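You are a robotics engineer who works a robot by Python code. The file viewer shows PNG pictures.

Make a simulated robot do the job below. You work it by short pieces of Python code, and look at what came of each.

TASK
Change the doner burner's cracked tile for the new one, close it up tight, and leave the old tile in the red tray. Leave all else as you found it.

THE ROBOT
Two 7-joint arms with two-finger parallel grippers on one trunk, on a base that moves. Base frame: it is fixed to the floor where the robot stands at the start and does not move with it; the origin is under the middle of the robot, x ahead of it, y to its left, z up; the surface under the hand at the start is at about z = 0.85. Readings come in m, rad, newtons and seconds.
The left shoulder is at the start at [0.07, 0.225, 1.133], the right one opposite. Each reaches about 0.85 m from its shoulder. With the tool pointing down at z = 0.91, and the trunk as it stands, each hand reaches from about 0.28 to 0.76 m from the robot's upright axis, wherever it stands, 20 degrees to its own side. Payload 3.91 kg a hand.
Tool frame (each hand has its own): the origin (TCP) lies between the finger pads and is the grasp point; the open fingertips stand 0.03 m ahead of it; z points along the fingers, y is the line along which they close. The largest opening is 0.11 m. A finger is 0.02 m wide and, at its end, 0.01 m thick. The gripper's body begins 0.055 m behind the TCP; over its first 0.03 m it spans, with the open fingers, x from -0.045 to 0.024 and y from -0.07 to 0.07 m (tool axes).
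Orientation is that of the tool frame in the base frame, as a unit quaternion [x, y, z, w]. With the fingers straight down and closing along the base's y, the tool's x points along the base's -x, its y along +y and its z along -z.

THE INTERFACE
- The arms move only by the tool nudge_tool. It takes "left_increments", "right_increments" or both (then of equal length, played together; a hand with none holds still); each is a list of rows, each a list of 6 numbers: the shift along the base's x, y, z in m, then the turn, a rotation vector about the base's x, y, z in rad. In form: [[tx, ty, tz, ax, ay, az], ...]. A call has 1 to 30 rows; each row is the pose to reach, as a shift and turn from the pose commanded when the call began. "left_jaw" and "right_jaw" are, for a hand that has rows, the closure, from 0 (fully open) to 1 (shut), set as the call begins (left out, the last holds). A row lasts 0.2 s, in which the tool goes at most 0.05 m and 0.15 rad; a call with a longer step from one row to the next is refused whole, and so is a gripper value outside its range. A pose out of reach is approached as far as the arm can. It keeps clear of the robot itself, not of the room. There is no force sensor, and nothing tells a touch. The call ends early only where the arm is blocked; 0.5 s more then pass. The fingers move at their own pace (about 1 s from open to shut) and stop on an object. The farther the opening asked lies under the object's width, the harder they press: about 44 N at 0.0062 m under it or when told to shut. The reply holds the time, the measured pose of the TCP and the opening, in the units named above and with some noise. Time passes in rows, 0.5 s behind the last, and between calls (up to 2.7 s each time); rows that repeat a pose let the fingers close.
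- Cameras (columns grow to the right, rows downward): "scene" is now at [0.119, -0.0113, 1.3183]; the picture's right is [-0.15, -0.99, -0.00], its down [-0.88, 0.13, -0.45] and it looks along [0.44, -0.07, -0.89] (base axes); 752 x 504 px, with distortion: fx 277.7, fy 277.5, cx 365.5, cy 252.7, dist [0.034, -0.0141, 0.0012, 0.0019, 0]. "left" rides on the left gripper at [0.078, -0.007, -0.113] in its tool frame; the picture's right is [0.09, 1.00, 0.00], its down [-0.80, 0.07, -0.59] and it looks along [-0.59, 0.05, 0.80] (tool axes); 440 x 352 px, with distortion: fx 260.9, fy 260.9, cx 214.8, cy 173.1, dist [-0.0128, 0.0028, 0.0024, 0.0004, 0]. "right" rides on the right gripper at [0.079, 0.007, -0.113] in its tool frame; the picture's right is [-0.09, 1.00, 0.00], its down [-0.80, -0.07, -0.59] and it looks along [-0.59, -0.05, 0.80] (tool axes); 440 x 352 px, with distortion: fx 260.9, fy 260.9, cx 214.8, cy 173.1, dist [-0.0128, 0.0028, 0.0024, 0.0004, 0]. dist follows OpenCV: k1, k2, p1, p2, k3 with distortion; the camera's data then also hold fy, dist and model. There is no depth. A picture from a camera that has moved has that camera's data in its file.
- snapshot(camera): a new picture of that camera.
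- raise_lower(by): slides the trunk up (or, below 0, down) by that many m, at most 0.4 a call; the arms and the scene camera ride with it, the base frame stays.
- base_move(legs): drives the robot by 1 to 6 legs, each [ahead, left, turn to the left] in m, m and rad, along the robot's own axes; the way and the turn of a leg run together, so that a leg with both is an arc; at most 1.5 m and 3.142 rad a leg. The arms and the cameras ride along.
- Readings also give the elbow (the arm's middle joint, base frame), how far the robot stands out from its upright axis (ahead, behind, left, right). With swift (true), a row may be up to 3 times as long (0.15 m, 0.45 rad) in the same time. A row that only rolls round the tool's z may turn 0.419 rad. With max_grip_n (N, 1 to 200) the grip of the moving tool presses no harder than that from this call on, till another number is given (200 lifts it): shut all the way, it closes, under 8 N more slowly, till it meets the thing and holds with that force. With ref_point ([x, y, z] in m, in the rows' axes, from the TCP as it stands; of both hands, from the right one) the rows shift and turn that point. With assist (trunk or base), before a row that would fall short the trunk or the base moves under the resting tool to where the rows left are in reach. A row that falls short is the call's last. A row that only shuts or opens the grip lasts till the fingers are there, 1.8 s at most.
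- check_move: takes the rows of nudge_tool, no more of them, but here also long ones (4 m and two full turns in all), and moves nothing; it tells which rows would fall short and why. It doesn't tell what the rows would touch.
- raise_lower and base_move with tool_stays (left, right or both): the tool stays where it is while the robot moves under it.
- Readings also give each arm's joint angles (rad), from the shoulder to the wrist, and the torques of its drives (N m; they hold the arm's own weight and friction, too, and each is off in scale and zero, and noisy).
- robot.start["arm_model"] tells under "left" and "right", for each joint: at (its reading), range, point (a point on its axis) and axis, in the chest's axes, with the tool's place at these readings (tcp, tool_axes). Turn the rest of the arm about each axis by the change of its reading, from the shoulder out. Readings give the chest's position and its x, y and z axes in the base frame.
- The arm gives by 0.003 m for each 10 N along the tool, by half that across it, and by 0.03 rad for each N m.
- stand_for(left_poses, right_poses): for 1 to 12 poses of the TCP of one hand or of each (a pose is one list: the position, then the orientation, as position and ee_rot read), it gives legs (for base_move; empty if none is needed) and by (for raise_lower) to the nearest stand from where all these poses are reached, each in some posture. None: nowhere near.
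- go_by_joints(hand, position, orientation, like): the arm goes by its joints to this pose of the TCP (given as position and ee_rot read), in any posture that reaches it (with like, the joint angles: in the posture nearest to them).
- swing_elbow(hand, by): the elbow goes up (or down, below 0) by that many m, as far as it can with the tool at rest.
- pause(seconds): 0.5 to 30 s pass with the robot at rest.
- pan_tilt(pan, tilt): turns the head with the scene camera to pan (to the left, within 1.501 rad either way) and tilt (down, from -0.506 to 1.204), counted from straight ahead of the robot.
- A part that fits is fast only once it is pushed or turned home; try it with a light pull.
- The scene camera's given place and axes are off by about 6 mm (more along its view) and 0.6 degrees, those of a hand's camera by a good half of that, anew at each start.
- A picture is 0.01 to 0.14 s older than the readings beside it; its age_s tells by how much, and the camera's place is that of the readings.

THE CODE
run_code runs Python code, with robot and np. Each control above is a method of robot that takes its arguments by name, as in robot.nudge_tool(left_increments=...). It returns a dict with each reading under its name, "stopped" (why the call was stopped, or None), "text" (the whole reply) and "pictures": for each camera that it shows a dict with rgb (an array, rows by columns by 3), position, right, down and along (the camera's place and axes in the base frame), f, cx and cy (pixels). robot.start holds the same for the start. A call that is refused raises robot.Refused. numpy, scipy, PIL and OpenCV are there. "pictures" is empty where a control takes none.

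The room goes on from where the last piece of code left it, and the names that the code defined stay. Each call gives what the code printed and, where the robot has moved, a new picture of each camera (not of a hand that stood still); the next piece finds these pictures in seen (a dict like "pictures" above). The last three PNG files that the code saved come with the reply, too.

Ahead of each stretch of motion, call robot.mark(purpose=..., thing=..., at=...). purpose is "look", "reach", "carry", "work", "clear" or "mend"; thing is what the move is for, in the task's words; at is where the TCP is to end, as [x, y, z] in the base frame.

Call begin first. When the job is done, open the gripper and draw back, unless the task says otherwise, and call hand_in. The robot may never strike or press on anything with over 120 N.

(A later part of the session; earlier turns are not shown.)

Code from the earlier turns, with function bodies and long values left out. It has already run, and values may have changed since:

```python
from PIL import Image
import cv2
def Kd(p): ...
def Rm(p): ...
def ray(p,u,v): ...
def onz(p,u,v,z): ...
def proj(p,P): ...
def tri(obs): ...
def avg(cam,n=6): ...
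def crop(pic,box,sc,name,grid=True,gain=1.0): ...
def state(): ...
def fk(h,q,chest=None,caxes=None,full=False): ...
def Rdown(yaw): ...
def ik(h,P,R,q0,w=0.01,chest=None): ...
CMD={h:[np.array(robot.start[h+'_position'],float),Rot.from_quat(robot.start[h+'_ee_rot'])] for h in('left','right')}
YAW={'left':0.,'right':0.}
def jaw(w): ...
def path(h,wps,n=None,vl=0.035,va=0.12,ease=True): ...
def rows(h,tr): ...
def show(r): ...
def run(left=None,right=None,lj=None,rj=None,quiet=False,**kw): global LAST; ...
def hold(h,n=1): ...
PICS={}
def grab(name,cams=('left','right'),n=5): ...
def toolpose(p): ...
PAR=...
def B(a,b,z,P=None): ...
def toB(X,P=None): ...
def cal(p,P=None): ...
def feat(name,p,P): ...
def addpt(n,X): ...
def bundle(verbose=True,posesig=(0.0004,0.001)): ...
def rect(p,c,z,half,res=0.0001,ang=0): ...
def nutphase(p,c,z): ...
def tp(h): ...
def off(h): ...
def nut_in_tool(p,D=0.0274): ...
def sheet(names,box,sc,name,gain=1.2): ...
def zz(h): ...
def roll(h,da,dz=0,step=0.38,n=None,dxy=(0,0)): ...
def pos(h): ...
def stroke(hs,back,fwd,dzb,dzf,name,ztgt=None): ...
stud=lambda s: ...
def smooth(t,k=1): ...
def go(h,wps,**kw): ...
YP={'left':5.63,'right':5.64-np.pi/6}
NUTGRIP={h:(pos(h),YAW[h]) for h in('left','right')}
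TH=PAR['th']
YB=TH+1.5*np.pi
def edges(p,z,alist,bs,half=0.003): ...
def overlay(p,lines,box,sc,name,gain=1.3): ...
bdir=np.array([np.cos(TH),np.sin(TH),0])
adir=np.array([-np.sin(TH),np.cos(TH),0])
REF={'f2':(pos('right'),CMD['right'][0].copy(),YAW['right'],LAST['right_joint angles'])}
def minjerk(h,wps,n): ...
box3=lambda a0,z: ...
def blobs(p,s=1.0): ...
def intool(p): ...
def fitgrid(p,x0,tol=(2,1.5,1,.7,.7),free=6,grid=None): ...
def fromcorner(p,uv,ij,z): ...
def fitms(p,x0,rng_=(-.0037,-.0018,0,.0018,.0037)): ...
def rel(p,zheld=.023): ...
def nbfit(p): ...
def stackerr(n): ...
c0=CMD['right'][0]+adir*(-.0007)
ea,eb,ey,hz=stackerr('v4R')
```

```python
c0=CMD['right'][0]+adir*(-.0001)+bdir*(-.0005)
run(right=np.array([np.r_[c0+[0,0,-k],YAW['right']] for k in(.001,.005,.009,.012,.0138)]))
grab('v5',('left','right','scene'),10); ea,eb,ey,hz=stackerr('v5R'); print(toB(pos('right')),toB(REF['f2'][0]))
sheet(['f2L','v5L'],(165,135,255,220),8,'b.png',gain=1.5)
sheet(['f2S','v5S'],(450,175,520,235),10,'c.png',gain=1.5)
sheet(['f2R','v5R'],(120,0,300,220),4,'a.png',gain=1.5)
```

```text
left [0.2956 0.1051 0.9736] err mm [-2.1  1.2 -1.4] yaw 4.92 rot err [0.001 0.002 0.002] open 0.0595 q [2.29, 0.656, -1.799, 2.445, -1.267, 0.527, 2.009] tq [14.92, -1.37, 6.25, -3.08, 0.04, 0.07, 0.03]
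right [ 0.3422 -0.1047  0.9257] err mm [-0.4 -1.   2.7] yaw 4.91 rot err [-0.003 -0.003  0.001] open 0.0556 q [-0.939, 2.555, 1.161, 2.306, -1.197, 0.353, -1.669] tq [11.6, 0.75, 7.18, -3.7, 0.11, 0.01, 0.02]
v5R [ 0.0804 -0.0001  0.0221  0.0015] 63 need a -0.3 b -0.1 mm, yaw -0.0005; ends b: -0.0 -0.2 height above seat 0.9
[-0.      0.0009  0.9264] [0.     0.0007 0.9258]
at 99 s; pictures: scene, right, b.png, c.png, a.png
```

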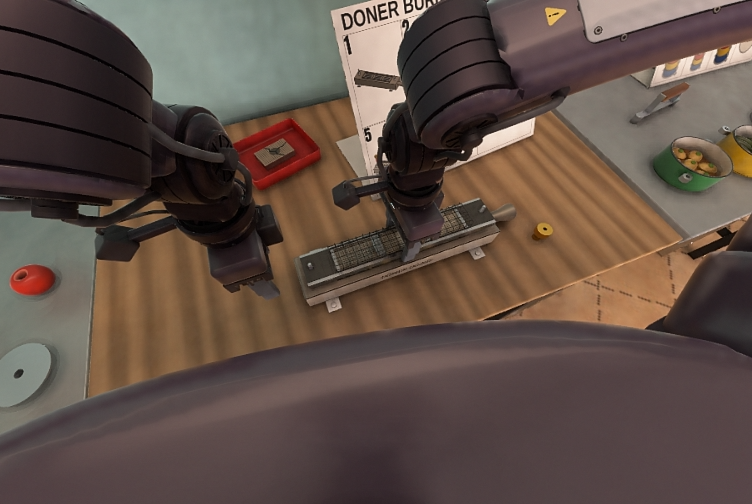

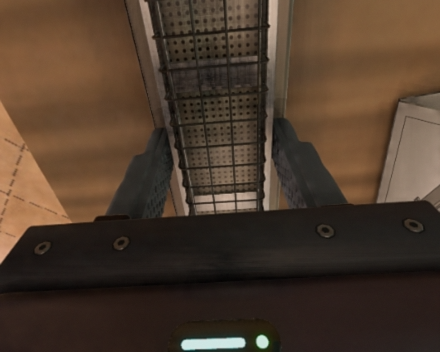

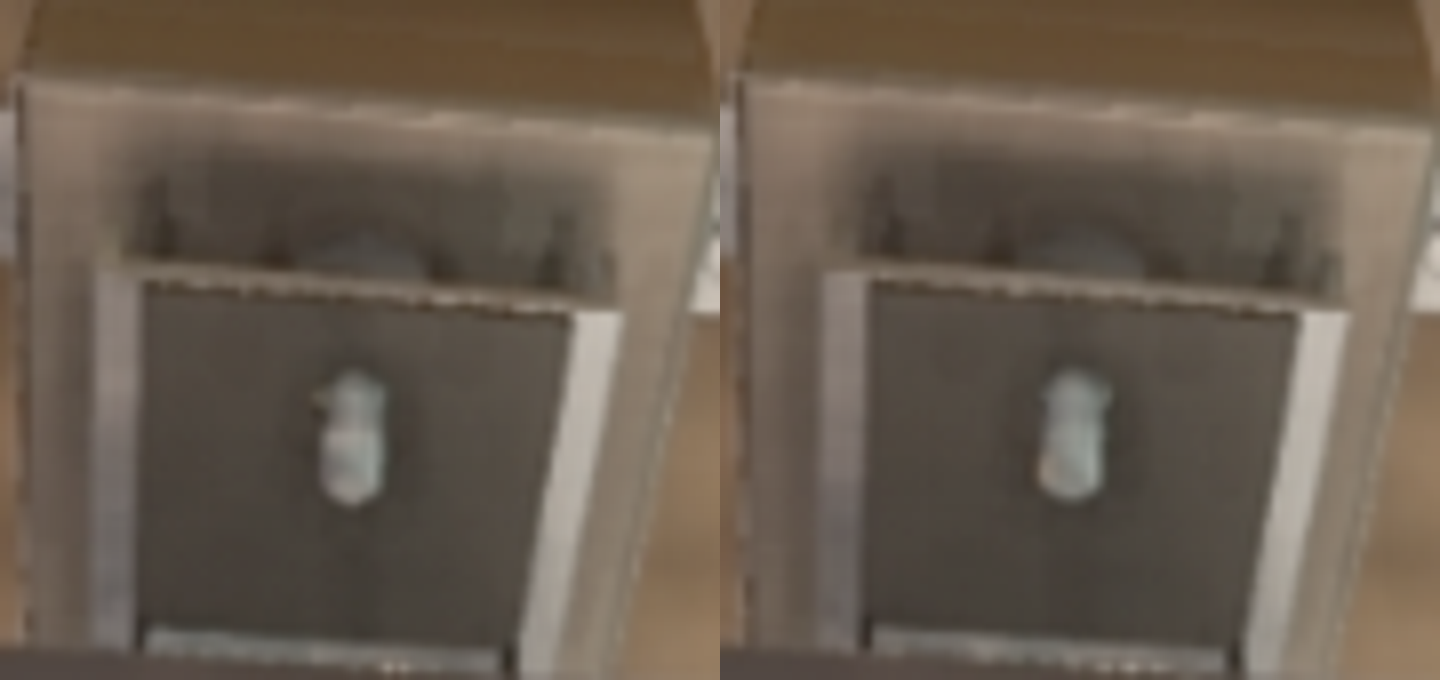

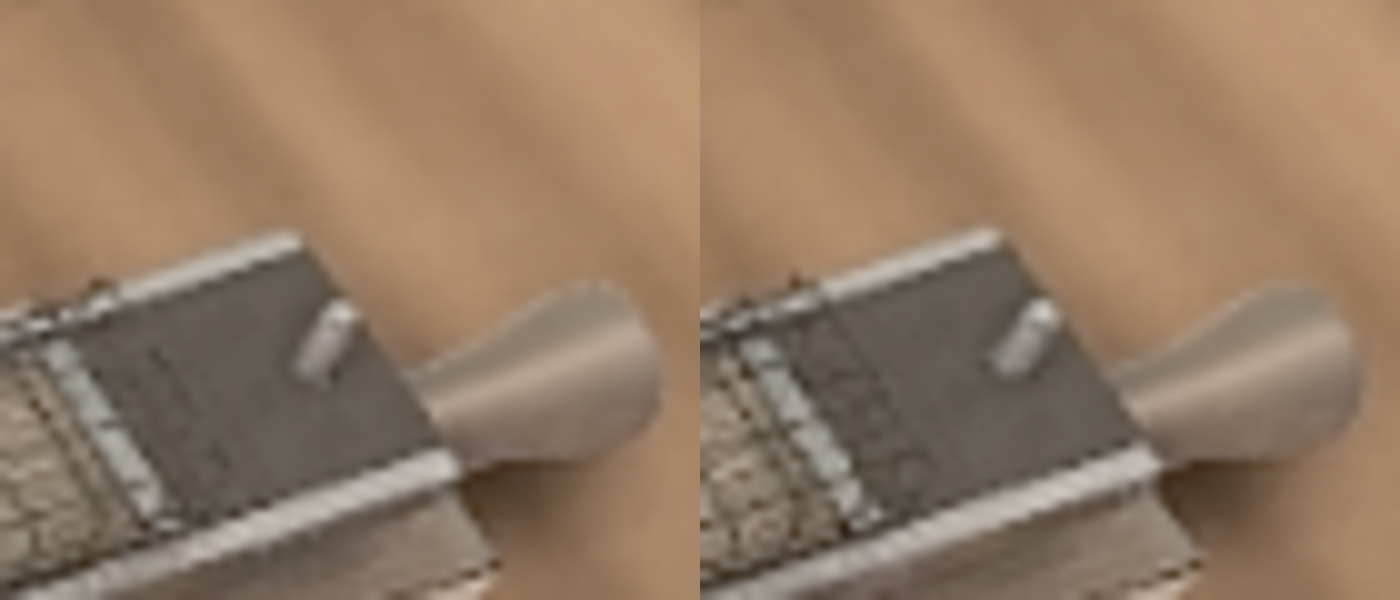

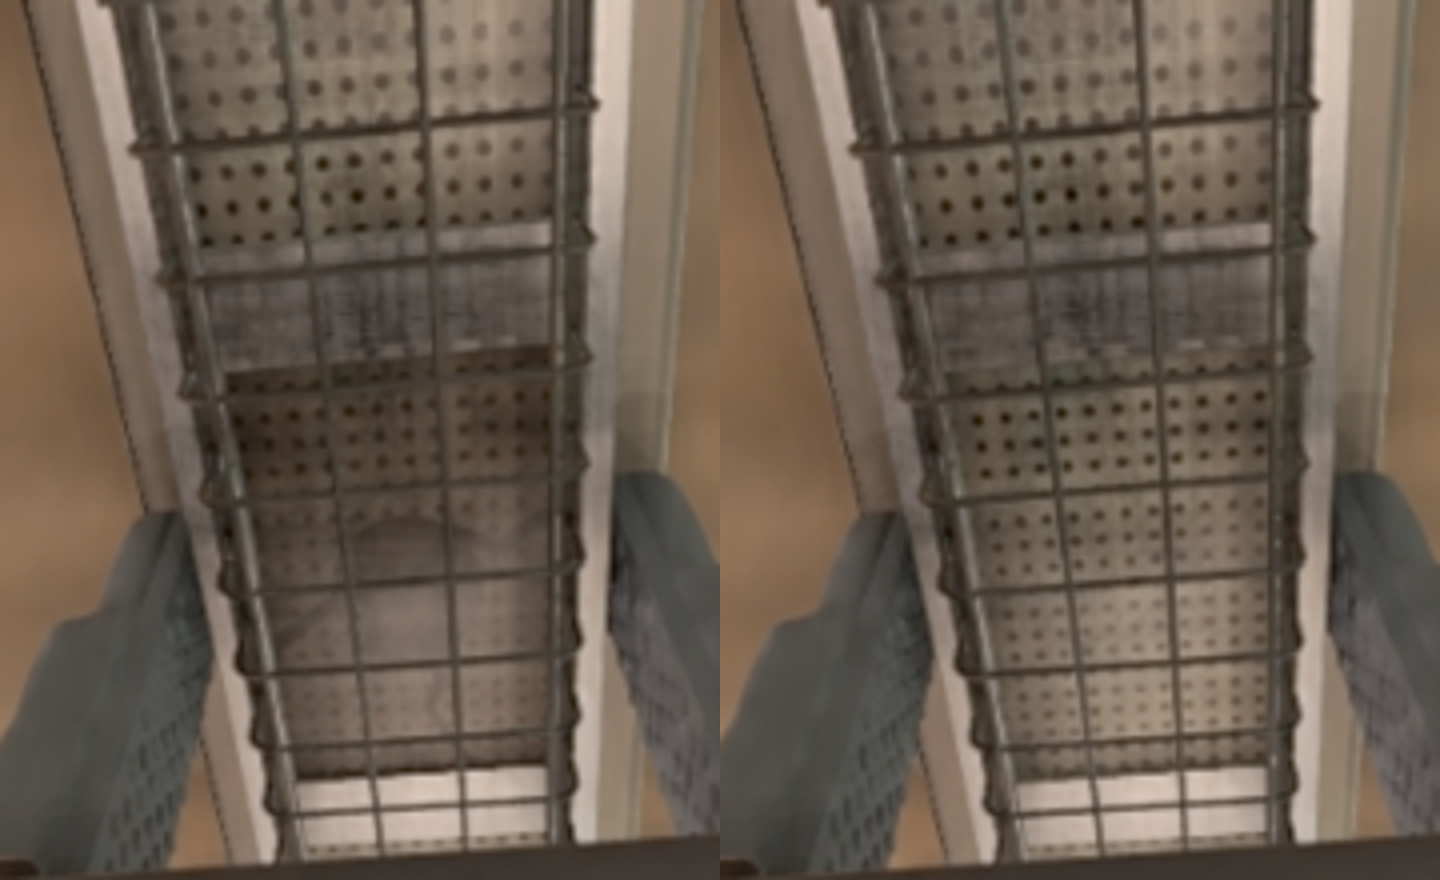

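```python
def darkspot(p,uv,r=6):
    g=p['rgb'].astype(float)[...,:2].sum(2); u,v=uv
    for it in range(4):
        u0,v0=int(round(u)),int(round(v)); w=g[v0-r-2:v0+r+3,u0-r-2:u0+r+3]
        yy,xx=np.mgrid[v0-r-2:v0+r+3,u0-r-2:u0+r+3]; m=(xx-u)**2+(yy-v)**2<=(r+2)**2
        hi=np.percentile(w[m],70);lo=np.percentile(w[m],8); W=np.clip((hi-w)/(hi-lo)*2-.5,0,1)*m
        u,v=(W*xx).sum()/W.sum(),(W*yy).sum()/W.sum()
    return np.array([u,v])
uv=darkspot(PICS['v5L'],(284,57));XL=onz(cal(PICS['v5L']),*uv,.8807);uv2=darkspot(PICS['t0R'],(138,65),4);XR=onz(cal(PICS['t0R']),*uv2,.8807)
print(XL,XR,NUTGRIP)
for n in('g1L','g8L','n2L','g1R','g8R','n2R'): print(n,darkspot(PICS[n],(212,157) if n[-1]=='L' else (221,151),7))
robot.mark(purpose='clear',thing='the frame with its mesh guard',at=list(B(0,0,.98)))
run(right=hold('right'),rj=0.072,quiet=True)
pr=pos('right');gl,gr=NUTGRIP['left'][0],NUTGRIP['right'][0]
tr=go('right',[(pr+[0,0,.05],YB),(pr+[0,-.05,.075],YB+.02),([.336,-.34,.99],YP['right']),(np.r_[gr[:2],.95],YP['right']),(np.r_[gr[:2],.92],YP['right'])],n=14)
tl=go('left',[(np.r_[gl[:2],.96],5.5),(np.r_[gl[:2],.92],5.63)],n=14)
c=robot.check_move(left_increments=rows('left',tl),right_increments=rows('right',tr))['text'];print(c)
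if c=='every row is in reach':
    robot.mark(purpose='reach',thing='the two thumb nuts on the table',at=[float(gl[0]),float(gl[1]),.895])
    run(tl[:4],tr[:4],lj=0.046,quiet=True) if False else None
    run(tl,tr,lj=0.046,max_grip_n=200)
    grab('w0',('left','right','scene'))
    sheet(['w0L','w0R'],(130,70,310,200),4,'a.png',gain=1.2); crop(PICS['w0S'],(280,180,530,320),5,'b.png',gain=1.3)
```

```text
[0.3341 0.1567 0.8807] [ 0.3355 -0.3746  0.8807] {'left': (array([0.3366, 0.1556, 0.8939]), 5.63), 'right': (array([ 0.3358, -0.3759,  0.8941]), 5.1164012244017005)}
g1L [211.7443 157.3386]
g8L [211.7904 157.1205]
n2L [211.8668 157.159 ]
g1R [220.7235 150.872 ]
g8R [220.8087 150.0794]
n2R [220.7512 150.0988]
every row is in reach
left [0.3387 0.1543 0.922 ] err mm [-0.5  0.5  0.3] yaw 5.63 rot err [ 0.001  0.002 -0.   ] open 0.0463 q [2.224, 0.777, -2.04, 2.37, -1.253, 0.319, 2.454] tq [16.21, -2.42, 7.33, -1.52, -0.03, 0.21, 0.08]
right [ 0.3366 -0.3771  0.919 ] err mm [-0.8 -2.8  1. ] yaw 5.12 rot err [ 0.003  0.001 -0.001] open 0.0716 q [0.051, 2.094, -0.136, 2.272, -1.161, 0.342, -2.82] tq [6.63, 10.46, 6.95, -3.24, -0.05, 0.09, 0.13]
at 103 s; pictures: scene, right, left, a.png, b.png
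```

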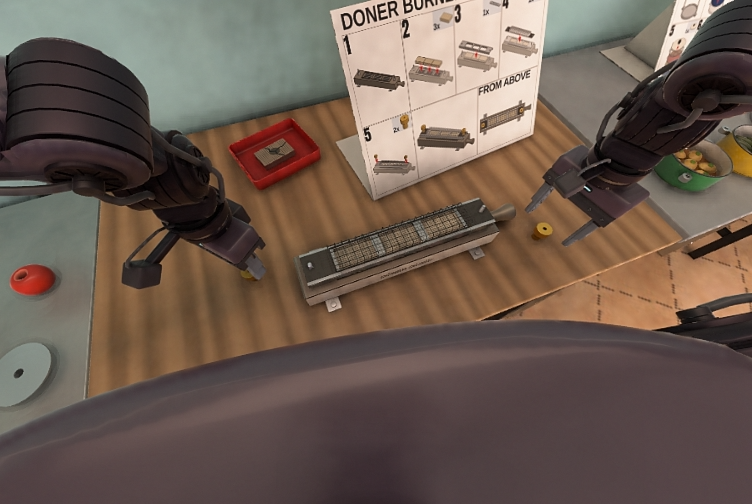

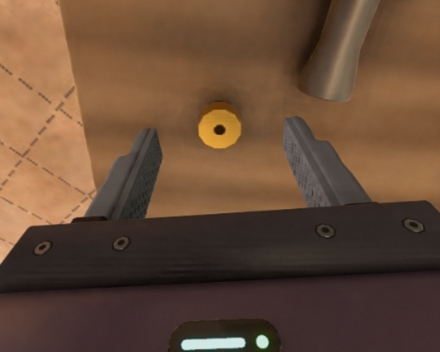

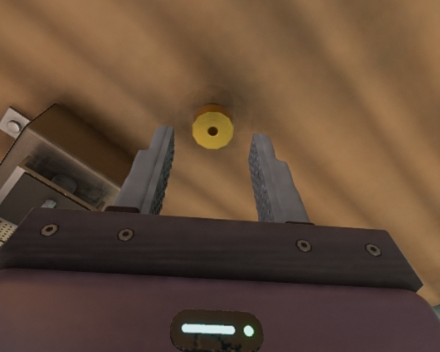

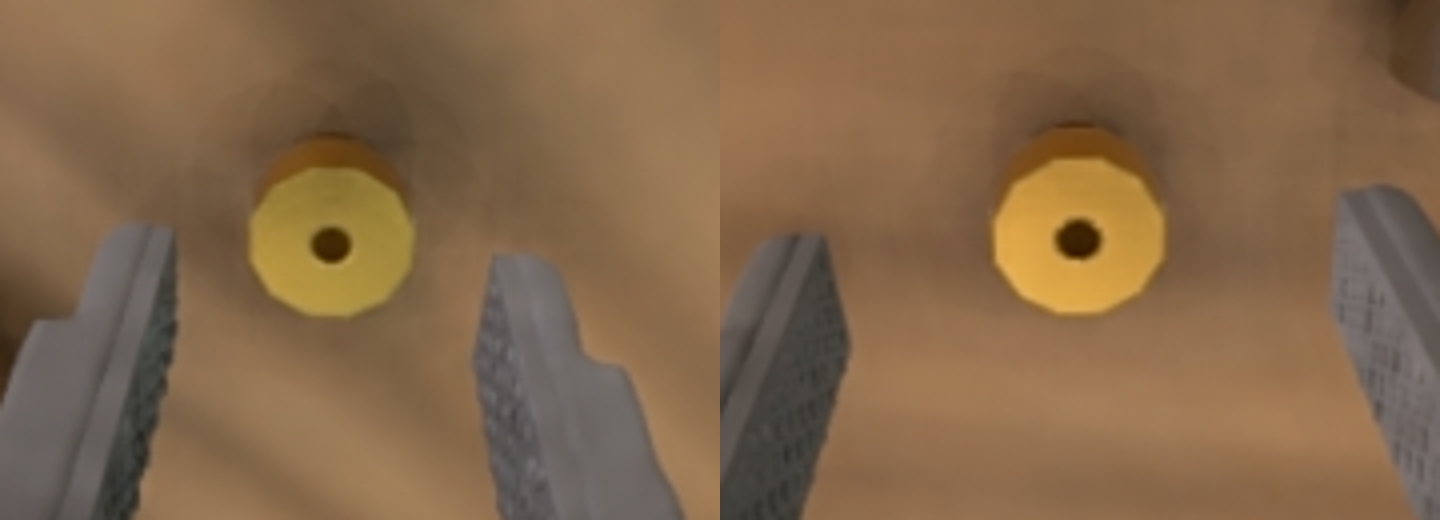

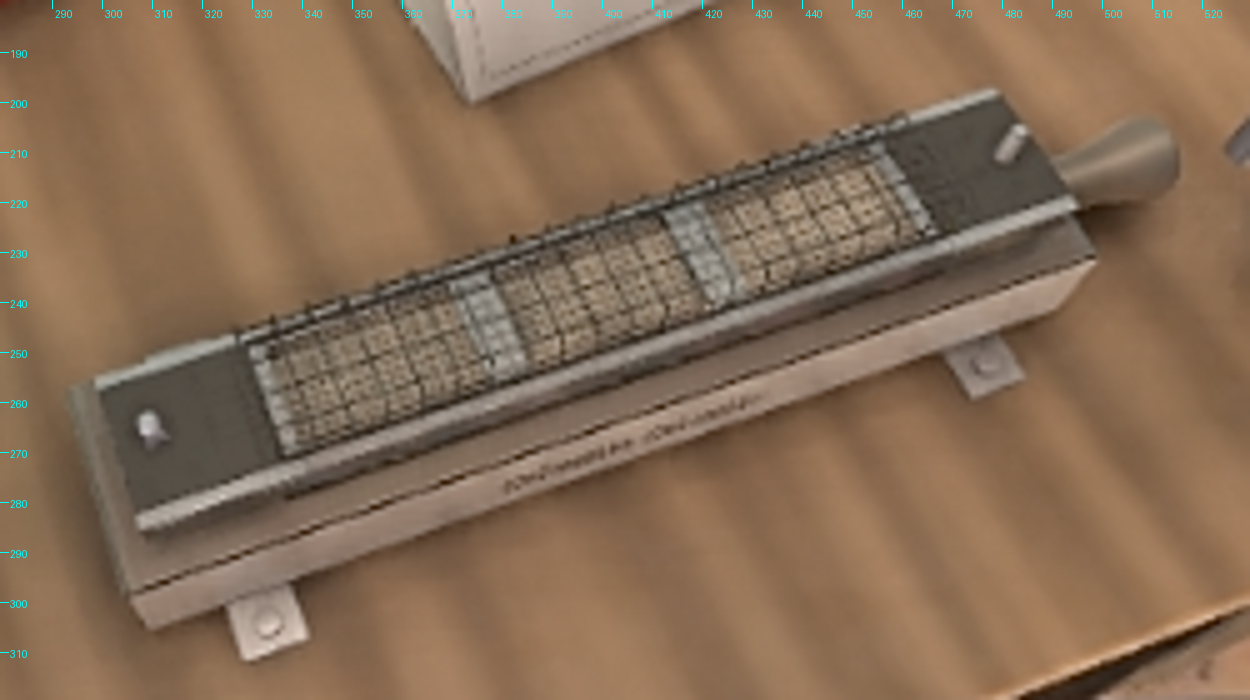

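```python
HOLE={'left':(211.8,157.15),'right':(220.8,150.1)}
def nutoff(n,h,uv0,depth):
    p=PICS[n];q=intool(p);uv=darkspot(p,uv0,6)
    X=onz(q,*uv,depth);X0=onz(q,*HOLE[h],.0133);return Rdown(YAW[h]).apply([X[0]-X0[0],X[1]-X0[1],0]),uv,X0
T={}
for h,n,uv in(('left','w0L',(212.5,131)),('right','w0R',(219.5,129.5))):
    p=pos(h);d,uv,X0=nutoff(n,h,uv,p[2]-.8807);print(h,d,uv,X0)
    d[2]=.894-p[2];T[h]=path(h,[(CMD[h][0]+d*[1,1,.4],YAW[h]),(CMD[h][0]+d,YAW[h])],n=4)
run(**T,rj=0.046,quiet=True);grab('w1')
for h,n in(('left','w1L'),('right','w1R')):
    p=pos(h);d,uv,X0=nutoff(n,h,HOLE[h],p[2]-.8807);print(h,p,d,uv)
    t=hold(h,4);t[:,:3]+=d*(np.linalg.norm(d)>.0004);T[h]=t
run(**T,lj=0,rj=0);grab('w2')
for h,n in(('left','w2L'),('right','w2R')):
    p=pos(h);print(h,p,*nutoff(n,h,HOLE[h],p[2]-.8807)[:2])
sheet(['n2L','w2L','n2R','w2R'],(150,90,290,200),5,'a.png')
```

```text
left [-0.002   0.0013  0.    ] [212.2976 130.742 ] [ 0.0006 -0.      0.0133]
right [-0.0004 -0.0004  0.    ] [219.1745 129.4622] [0.0011 0.0002 0.0133]
left [0.3345 0.1546 0.8946] [0.001  0.0005 0.    ] [213.4919 157.3127]
right [ 0.335  -0.375   0.8934] [ 0.001  -0.0007  0.    ] [222.0653 152.2217]
left [0.3367 0.155  0.8938] err mm [-1.5 -0.7  0.4] yaw 5.63 rot err [ 0.003  0.001 -0.   ] open 0.0267 q [2.162, 0.763, -2.101, 2.367, -1.206, 0.222, 2.449] tq [16.58, -2.4, 6.93, -0.74, 0.01, 0.28, 0.01]
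right [ 0.3358 -0.3757  0.8944] err mm [-2.1 -0.2  1.5] yaw 5.12 rot err [-0.007 -0.003 -0.001] open 0.027 q [-0.019, 2.061, -0.152, 2.271, -1.122, 0.257, -2.817] tq [6.87, 9.98, 7.04, -3.04, 0.12, 0.03, 0.06]
left [0.3365 0.1555 0.894 ] [-0.0007  0.0005  0.    ] [211.9171 155.8306]
right [ 0.3359 -0.3759  0.8941] [-0.0004  0.0008  0.    ] [220.5806 148.5674]
at 107 s; pictures: scene, right, left, a.png
```

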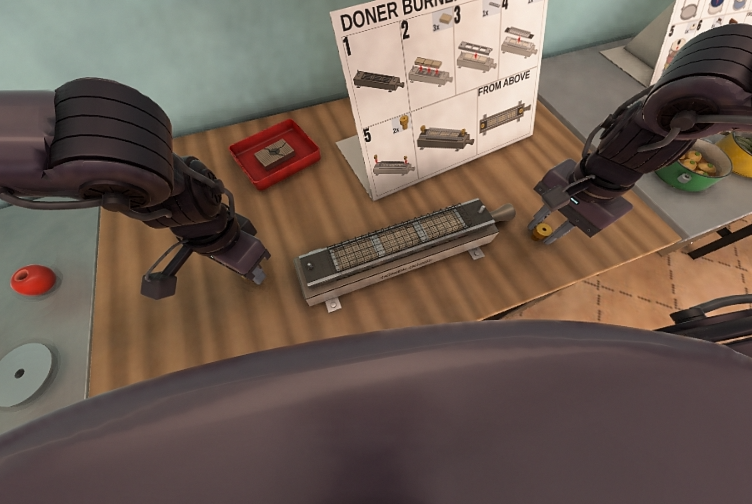

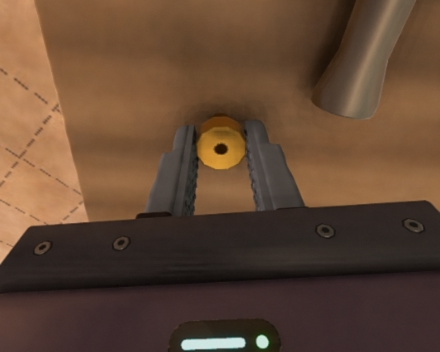

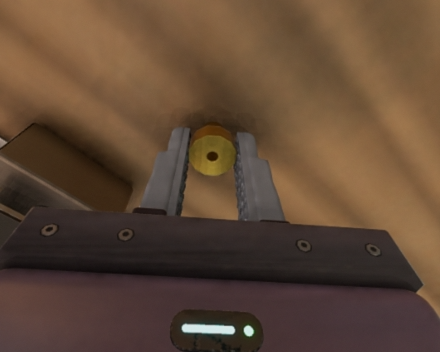

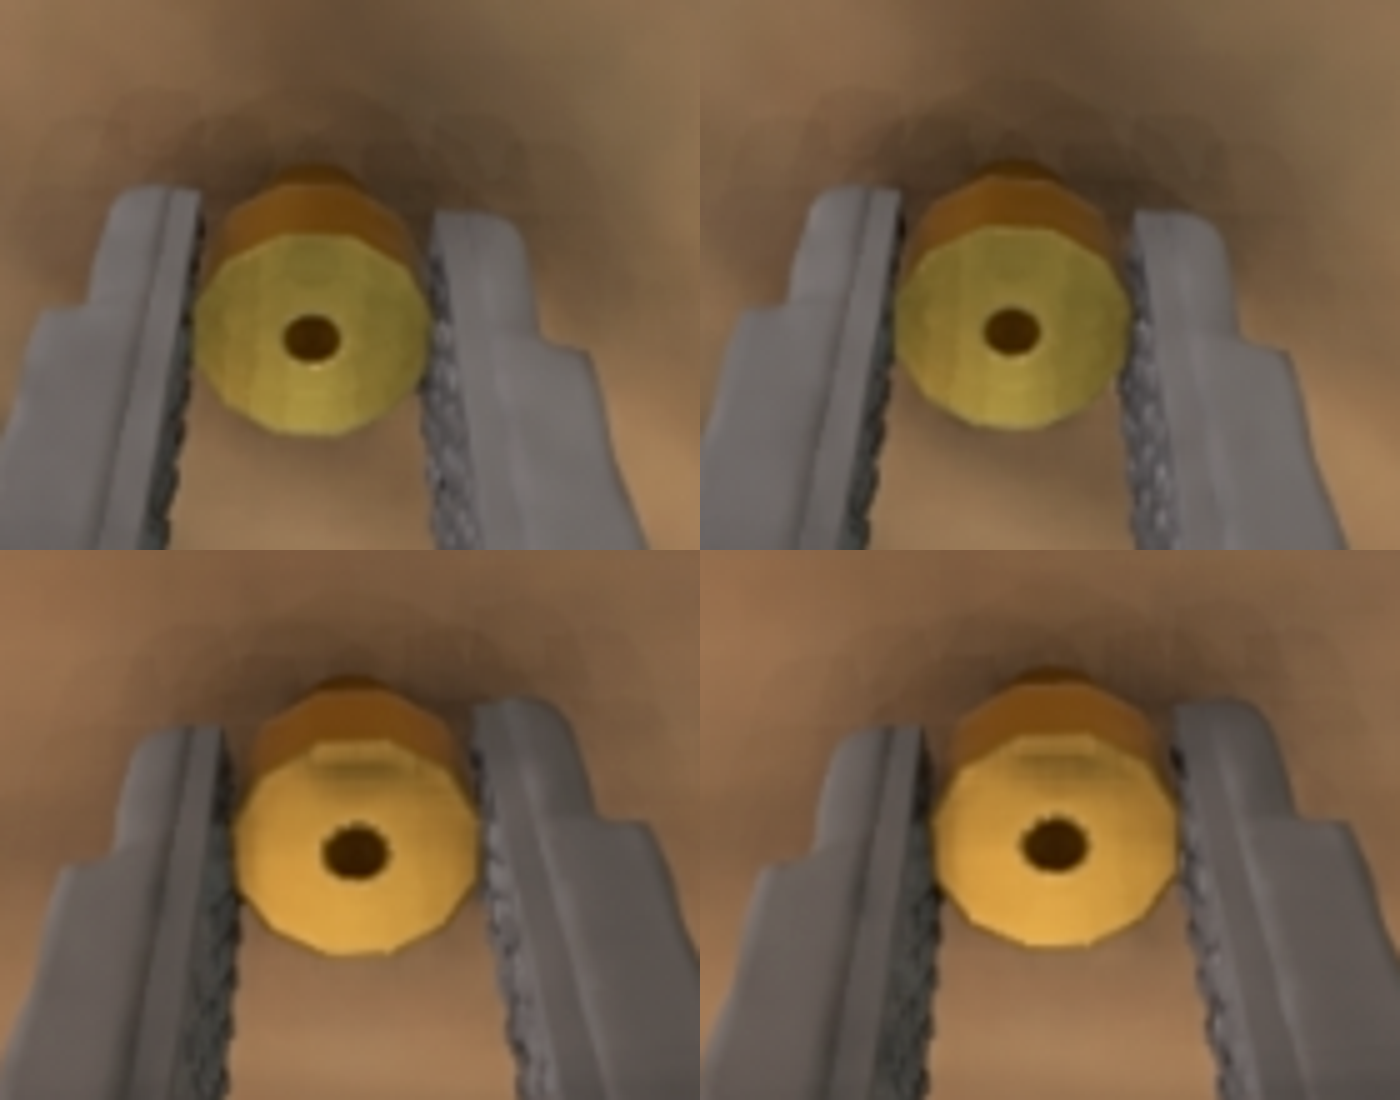

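```python
robot.mark(purpose='carry',thing='the two thumb nuts, onto the studs',at=[.311,.046,.957])
pl,pr=pos('left'),pos('right')
tl=go('left',[(pl+[0,0,.07],5.63),([.325,.12,1.0],5.63),([.3115,.06,1.003],5.63),([.3113,.0463,.997],5.63)],n=11)
tr=go('right',[(pr+[0,0,.07],YAW['right']+.03),([.345,-.345,1.0],5.3),([.368,-.27,1.003],5.6),([.3736,-.2575,.997],5.64)],n=11)
c=robot.check_move(left_increments=rows('left',tl),right_increments=rows('right',tr))['text'];print(c)
if c=='every row is in reach':
    run(tl,tr);grab('x0',n=10);print(pos('left'),pos('right'))
    sheet(['n1L','x0L','n1R','x0R'],(170,70,260,140),8,'a.png',gain=1.6)
```

```text
every row is in reach
left [0.3124 0.0478 0.9971] err mm [-0.7  1.3  0.7] yaw 5.63 rot err [ 0.003  0.001 -0.   ] open 0.0267 q [2.37, 0.44, -1.815, 2.276, -1.166, 0.614, 2.793] tq [15.87, 1.68, 7.25, -3.46, 0.1, 0.02, 0.05]
right [ 0.3724 -0.2565  0.996 ] err mm [-3.1  0.6  0.2] yaw 5.64 rot err [-0.003 -0.001 -0.002] open 0.027 q [-0.208, 2.402, 0.419, 2.278, -1.037, 0.641, -2.909] tq [8.96, 5.19, 5.86, -5.55, 0.03, 0.12, 0.03]
[0.3119 0.0482 0.9973] [ 0.373  -0.2562  0.9966]
at 110 s; pictures: scene, right, left, a.png
```

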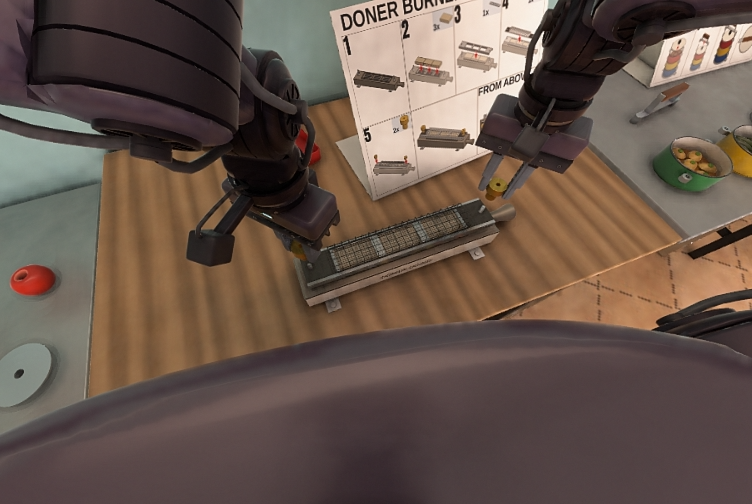

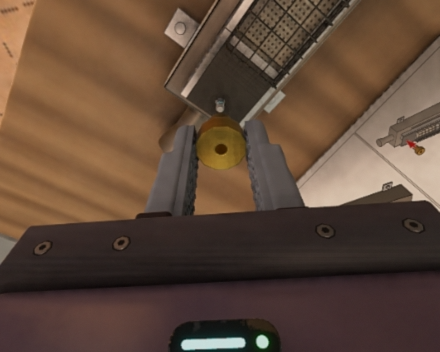

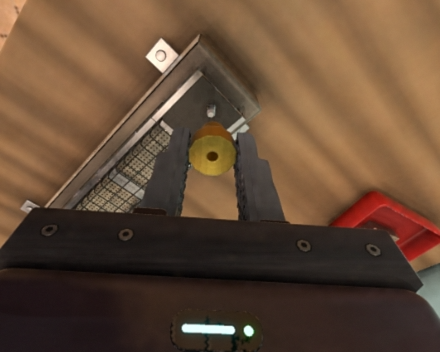

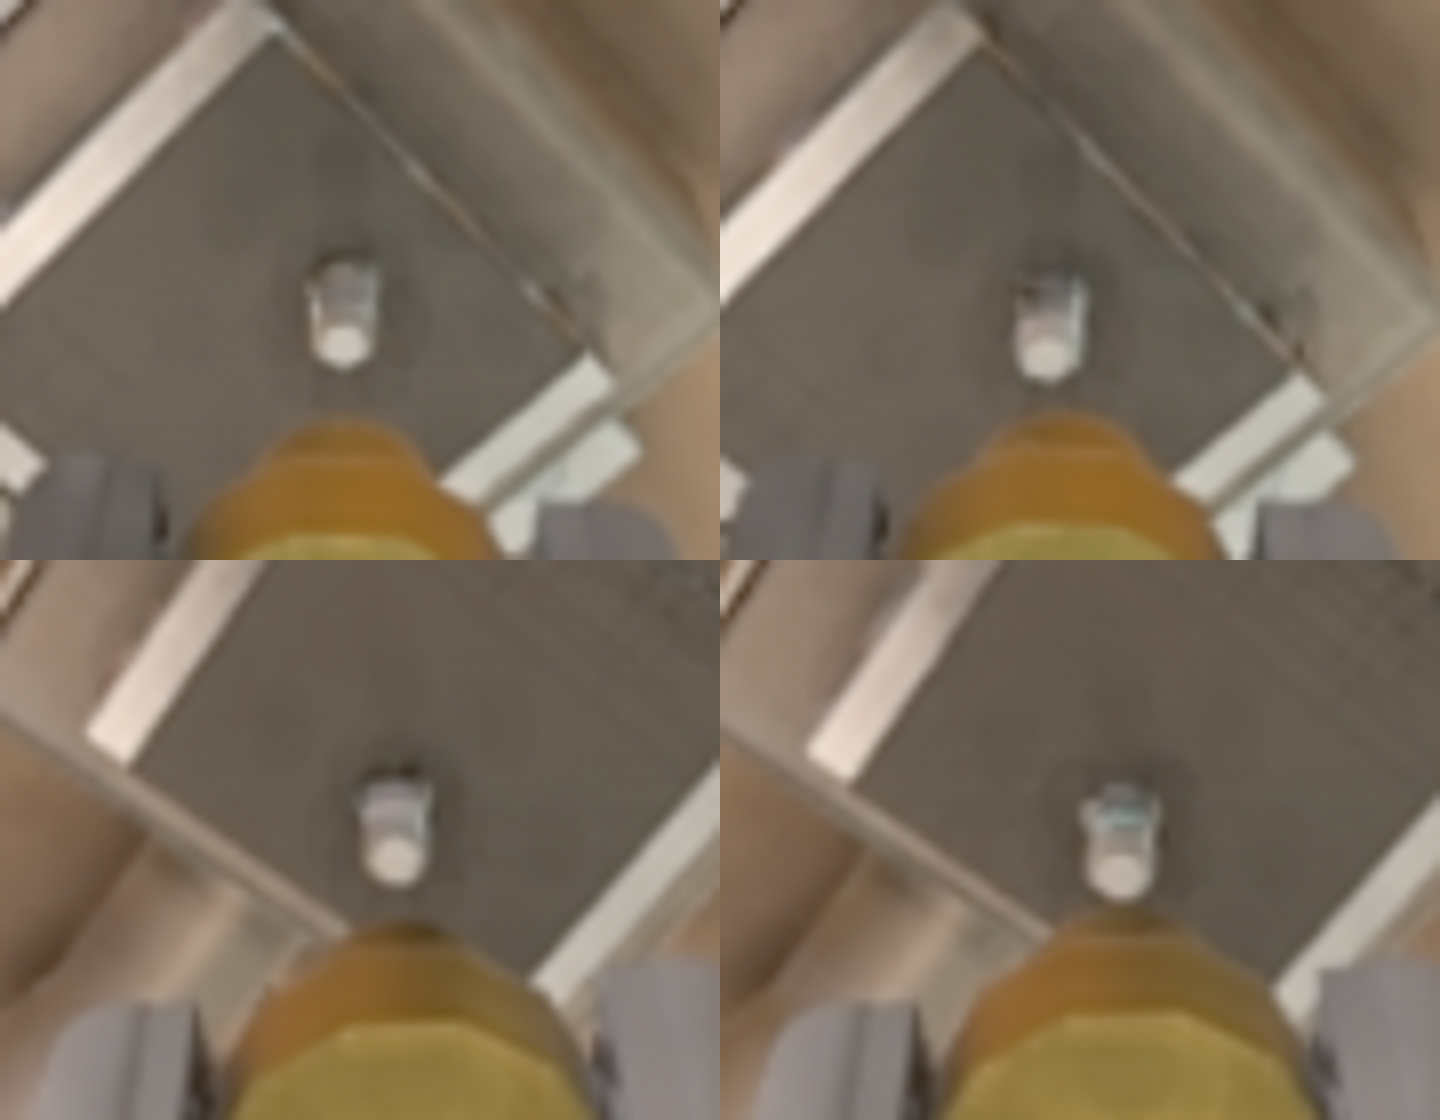

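```python
def footshift(p,ref,s):
    c=B(s*.14,-.052,PAR['zt'])
    ims=[]
    for q in(ref,p):
        g=cv2.cvtColor(rect(q,c,PAR['zt'],(0.0135,0.016),res=.0002,ang=TH),cv2.COLOR_RGB2GRAY).astype(np.float32)
        ims.append(g)
    M=np.eye(2,3,dtype=np.float32)
    mask=np.ones(ims[0].shape,np.uint8);mask[:25]=0
    cc,M=cv2.findTransformECC(ims[0],ims[1],M,cv2.MOTION_TRANSLATION,(3,200,1e-6),mask,5)
    return -(bdir*M[1,2]+adir*M[0,2])*.0002,cc,ims
def nutaxis(p,h):
    q=intool(p);X=onz(q,*darkspot(p,HOLE[h],7),.0133);T,R=toolpose(p);return T+R.apply(X+[0,0,.025])
def nuterr(n,h):
    s=1 if h=='left' else -1; ref=PICS['g8'+h[0].upper()];p=PICS[n]
    t,cc,ims=footshift(p,ref,s); e=nutaxis(ref,h)+t-nutaxis(p,h); e[2]=0
    print(n,'shift',np.round(t*1e3,2),'cc %.3f'%cc,'need mm',np.round(e*1e3,2)); return e,ims
for n in('g4','g5','g6','g7','n1','x0'):
    for h in('left','right'): e,ims=nuterr(n+h[0].upper(),h)
Image.fromarray(np.hstack(ims).astype(np.uint8)).resize((960,405)).save('a.png')
```

```text
g4L shift [-0.59  0.53 -0.  ] cc 0.997 need mm [0.39 1.01 0.  ]
g4R shift [-0.41 -1.16 -0.  ] cc 0.987 need mm [0.48 0.13 0.  ]
g5L shift [ 0.87 -0.51 -0.  ] cc 0.997 need mm [-0.12  0.96  0.  ]
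g5R shift [ 0.35 -2.45 -0.  ] cc 0.988 need mm [ 0.56 -0.27  0.  ]
g6L shift [ 0.   -0.13 -0.  ] cc 0.998 need mm [-0.05  1.09  0.  ]
g6R shift [-0.65 -1.48 -0.  ] cc 0.993 need mm [ 0.69 -0.28  0.  ]
g7L shift [ 0.68 -0.49 -0.  ] cc 0.998 need mm [-0.06  1.36  0.  ]
g7R shift [ 0.66 -1.38 -0.  ] cc 0.990 need mm [0.35 0.03 0.  ]
n1L shift [-0.03  0.54  0.  ] cc 0.996 need mm [0.55 0.31 0.  ]
n1R shift [ 0.3 -0.2 -0. ] cc 0.987 need mm [ 0.65 -0.34  0.  ]
x0L shift [0.27 1.38 0.  ] cc 0.995 need mm [-0.11 -0.62  0.  ]
x0R shift [0.72 0.53 0.  ] cc 0.991 need mm [ 1.31 -0.29  0.  ]
at 110 s; pictures: a.png
```

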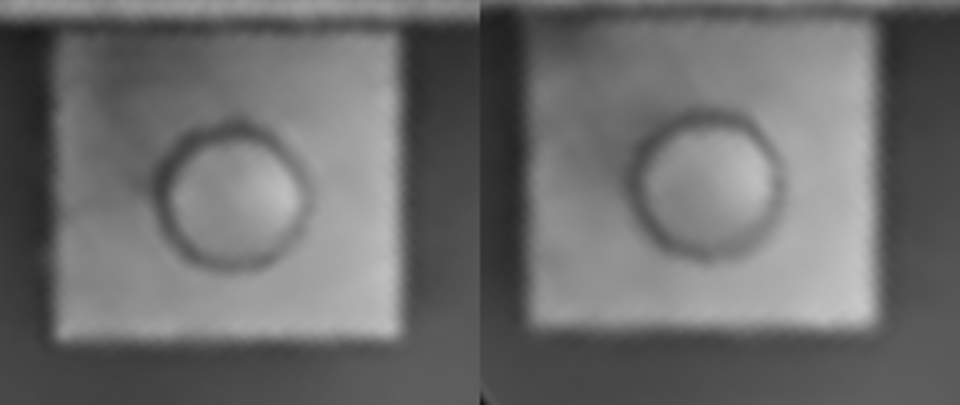

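```python
BIAS={'left':np.array([.00004,.0011,0]),'right':np.array([.00052,-.0001,0])}
HS=('left','right')
def need(n,h): return nuterr(n+h[0].upper(),h)[0]-BIAS[h]
T={}
for h in HS:
    d=need('x0',h);dz=.9725-pos(h)[2];T[h]=path(h,[(CMD[h][0]+d+[0,0,dz*.5],YAW[h]),(CMD[h][0]+d+[0,0,dz],YAW[h])],n=4)
run(**T,quiet=True);grab('x1',n=8)
D={h:need('x1',h) for h in HS};print({h:(pos(h),D[h]*1e3) for h in HS})
if max(np.linalg.norm(d) for d in D.values())<.002:
    for h in HS:
        z=pos(h)[2];c0=CMD[h][0]+D[h]*.8
        T[h]=np.array([np.r_[c0+[0,0,k-z],YAW[h]] for k in(z-.001,.969,.966,.963)])
    run(**T);grab('x2',n=8)
    print({h:(pos(h),need('x2',h)*1e3) for h in HS})
    sheet(['g8L','x2L','g8R','x2R'],(150,70,290,180),5,'a.png',gain=1.5)
```

```text
x0L shift [0.27 1.38 0.  ] cc 0.995 need mm [-0.11 -0.62  0.  ]
x0R shift [0.72 0.53 0.  ] cc 0.991 need mm [ 1.31 -0.29  0.  ]
x1L shift [ 1.13 -0.49 -0.  ] cc 0.996 need mm [0.26 1.17 0.  ]
x1R shift [-0.07 -1.5  -0.  ] cc 0.989 need mm [0.01 1.39 0.  ]
{'left': (array([0.3125, 0.0448, 0.9704]), array([0.2206, 0.0706, 0.    ])), 'right': (array([ 0.3746, -0.2592,  0.9728]), array([-0.5098,  1.4864,  0.    ]))}
left [0.3118 0.0466 0.9627] err mm [-1.3  1.8 -1.5] yaw 5.63 rot err [ 0.003  0.008 -0.002] open 0.0267 q [2.292, 0.408, -1.859, 2.29, -1.138, 0.506, 2.812] tq [17.56, 1.1, 7.67, -4.18, 0.15, -0.36, 0.02]
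right [ 0.3731 -0.2576  0.9621] err mm [-2.8 -1.5  0.2] yaw 5.64 rot err [-0.006 -0.    -0.002] open 0.027 q [-0.297, 2.402, 0.398, 2.29, -0.981, 0.541, -2.882] tq [9.68, 5.46, 6.41, -5.36, 0.31, 0.1, 0.02]
x2L shift [-0.03 -0.1  -0.  ] cc 0.996 need mm [0.36 0.65 0.  ]
x2R shift [ 0.09 -0.17 -0.  ] cc 0.995 need mm [ 0.39 -0.28  0.  ]
{'left': (array([0.3113, 0.0462, 0.963 ]), array([ 0.322 , -0.4504,  0.    ])), 'right': (array([ 0.3736, -0.257 ,  0.9617]), array([-0.1347, -0.18  ,  0.    ]))}
at 112 s; pictures: scene, right, left, a.png
```

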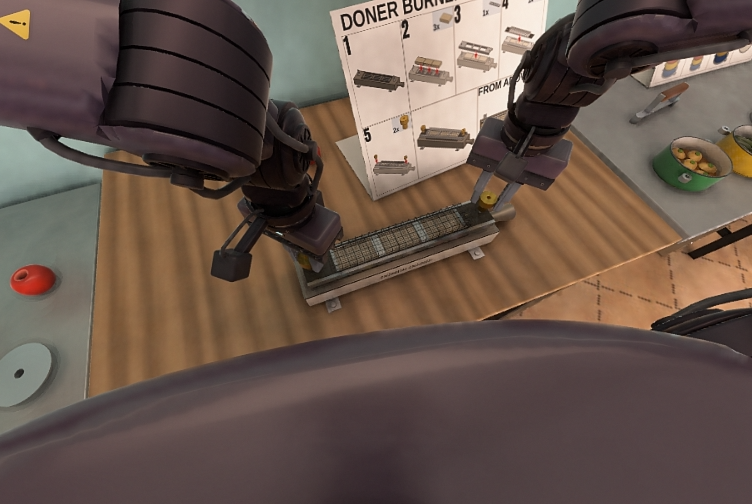

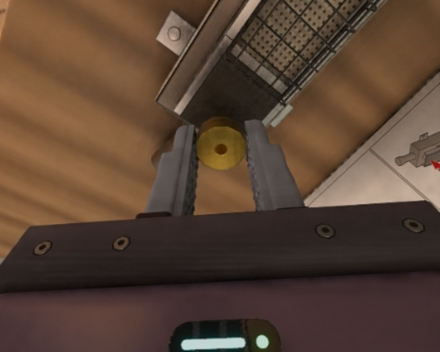

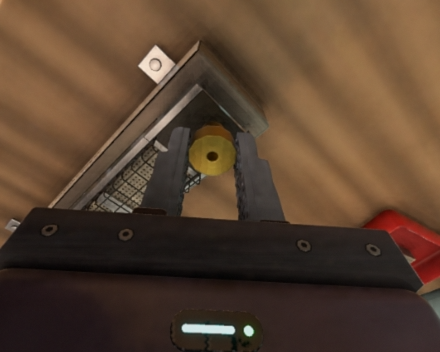

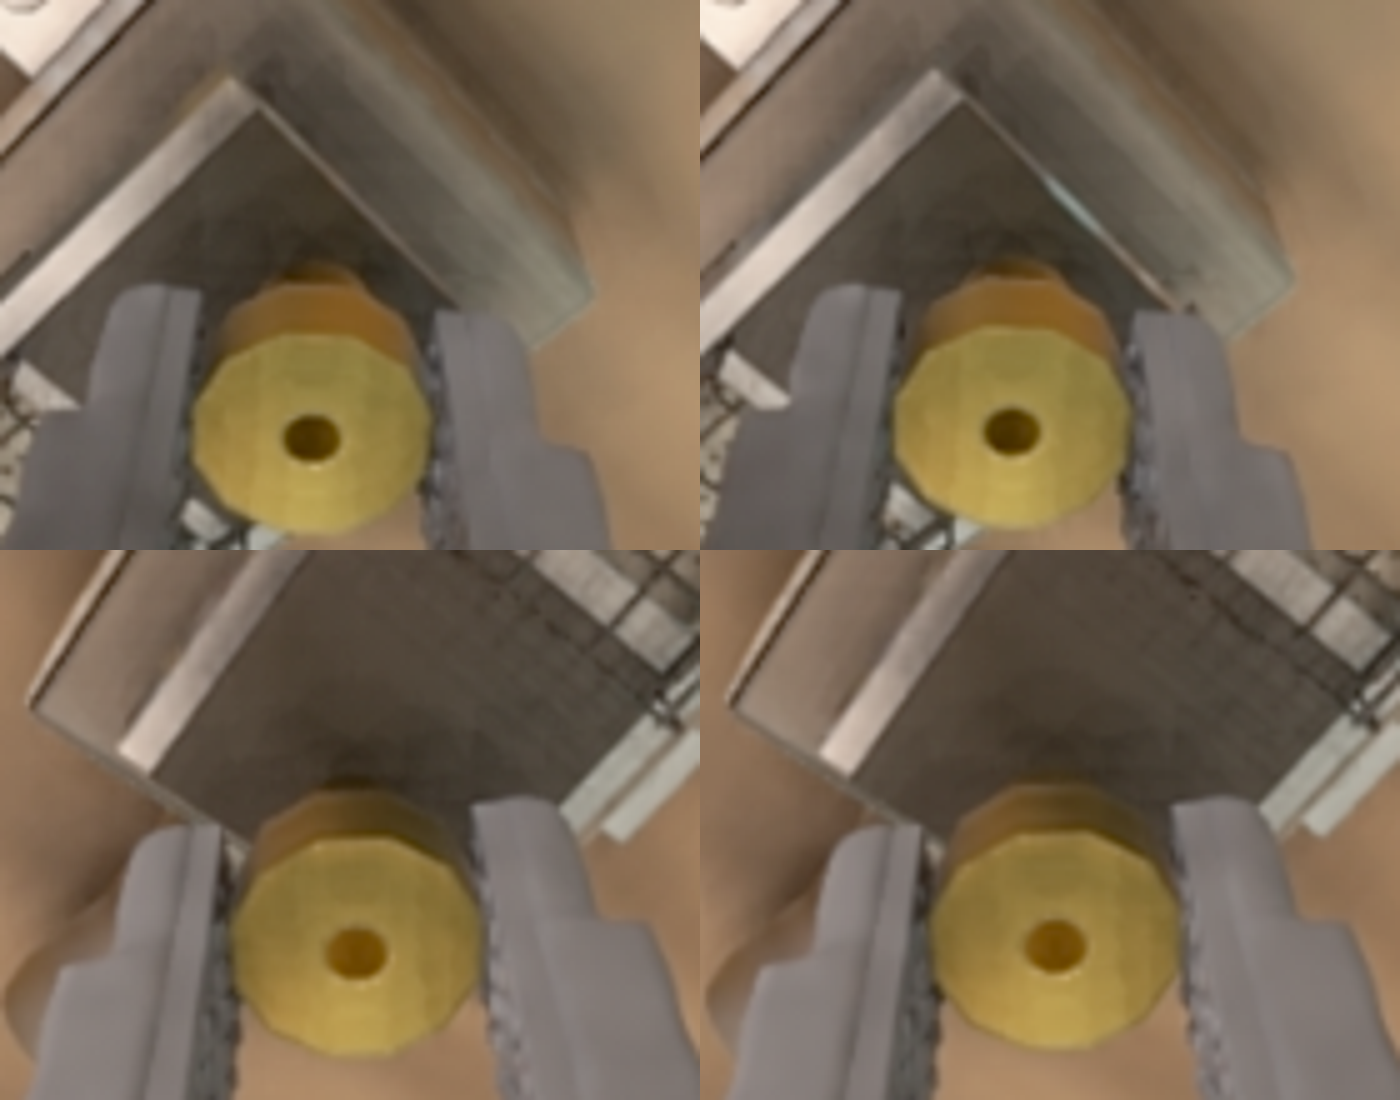

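```python
robot.mark(purpose='work',thing='screw the two thumb nuts down tight',at=[.310,.047,.954])
T={h:path(h,[(CMD[h][0]+[0,0,.9555-pos(h)[2]],YAW[h])],n=3) for h in HS}
run(**T);z1={h:pos(h) for h in HS};print(z1)
def rollc(h,da,dz,ox,step=.40):
    t=roll(h,da,dz=dz,step=step)
    o0=Rdown(YAW[h]).apply([ox,0,0])
    for x in t: x[:3]+=o0-Rdown(x[3]).apply([ox,0,0])
    return t
if max(z[2] for z in z1.values())<.960:
    run(**{h:rollc(h,-5.76,-.0015,.0016) for h in HS});grab('y1')
    print({h:pos(h) for h in HS})
    IN={h:5.76 for h in HS}
    sheet(['g1L','y1L','g1R','y1R'],(150,70,290,180),5,'a.png',gain=1.5)
```

```text
left [0.312  0.0463 0.9581] err mm [-1.1  1.5  1.4] yaw 5.63 rot err [ 0.007  0.008 -0.   ] open 0.0267 q [2.281, 0.403, -1.866, 2.288, -1.136, 0.492, 2.812] tq [15.63, 1.47, 6.77, -3.53, 0.43, -0.98, 0.08]
right [ 0.3737 -0.2585  0.9593] err mm [-2.2 -2.4  3.6] yaw 5.64 rot err [-0.007 -0.002 -0.002] open 0.027 q [-0.307, 2.4, 0.394, 2.292, -0.976, 0.525, -2.882] tq [7.75, 5.43, 5.72, -4.74, 0.84, 0.08, 0.06]
{'left': array([0.3116, 0.0465, 0.9589]), 'right': array([ 0.3737, -0.2586,  0.9592])}
left [0.3119 0.0465 0.9572] err mm [-1.5  0.9  2. ] yaw -0.13 rot err [ 0.002 -0.     0.004] open 0.0267 q [2.627, 0.265, -2.182, 2.323, -0.691, 0.581, -2.836] tq [13.73, 1.28, 3.1, -3.6, 0.01, -0.88, -0.02]
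right [ 0.3743 -0.2563  0.958 ] err mm [-1.9 -1.   3.8] yaw -0.12 rot err [-0.    -0.002 -0.002] open 0.027 q [-0.504, 2.201, 0.667, 2.262, -1.248, 0.443, 2.815] tq [8.57, 5.23, 6.44, -4.08, 0.78, -0.25, 0.11]
{'left': array([0.3112, 0.0467, 0.9578]), 'right': array([ 0.3741, -0.2565,  0.958 ])}
at 116 s; pictures: scene, right, left, a.png
```

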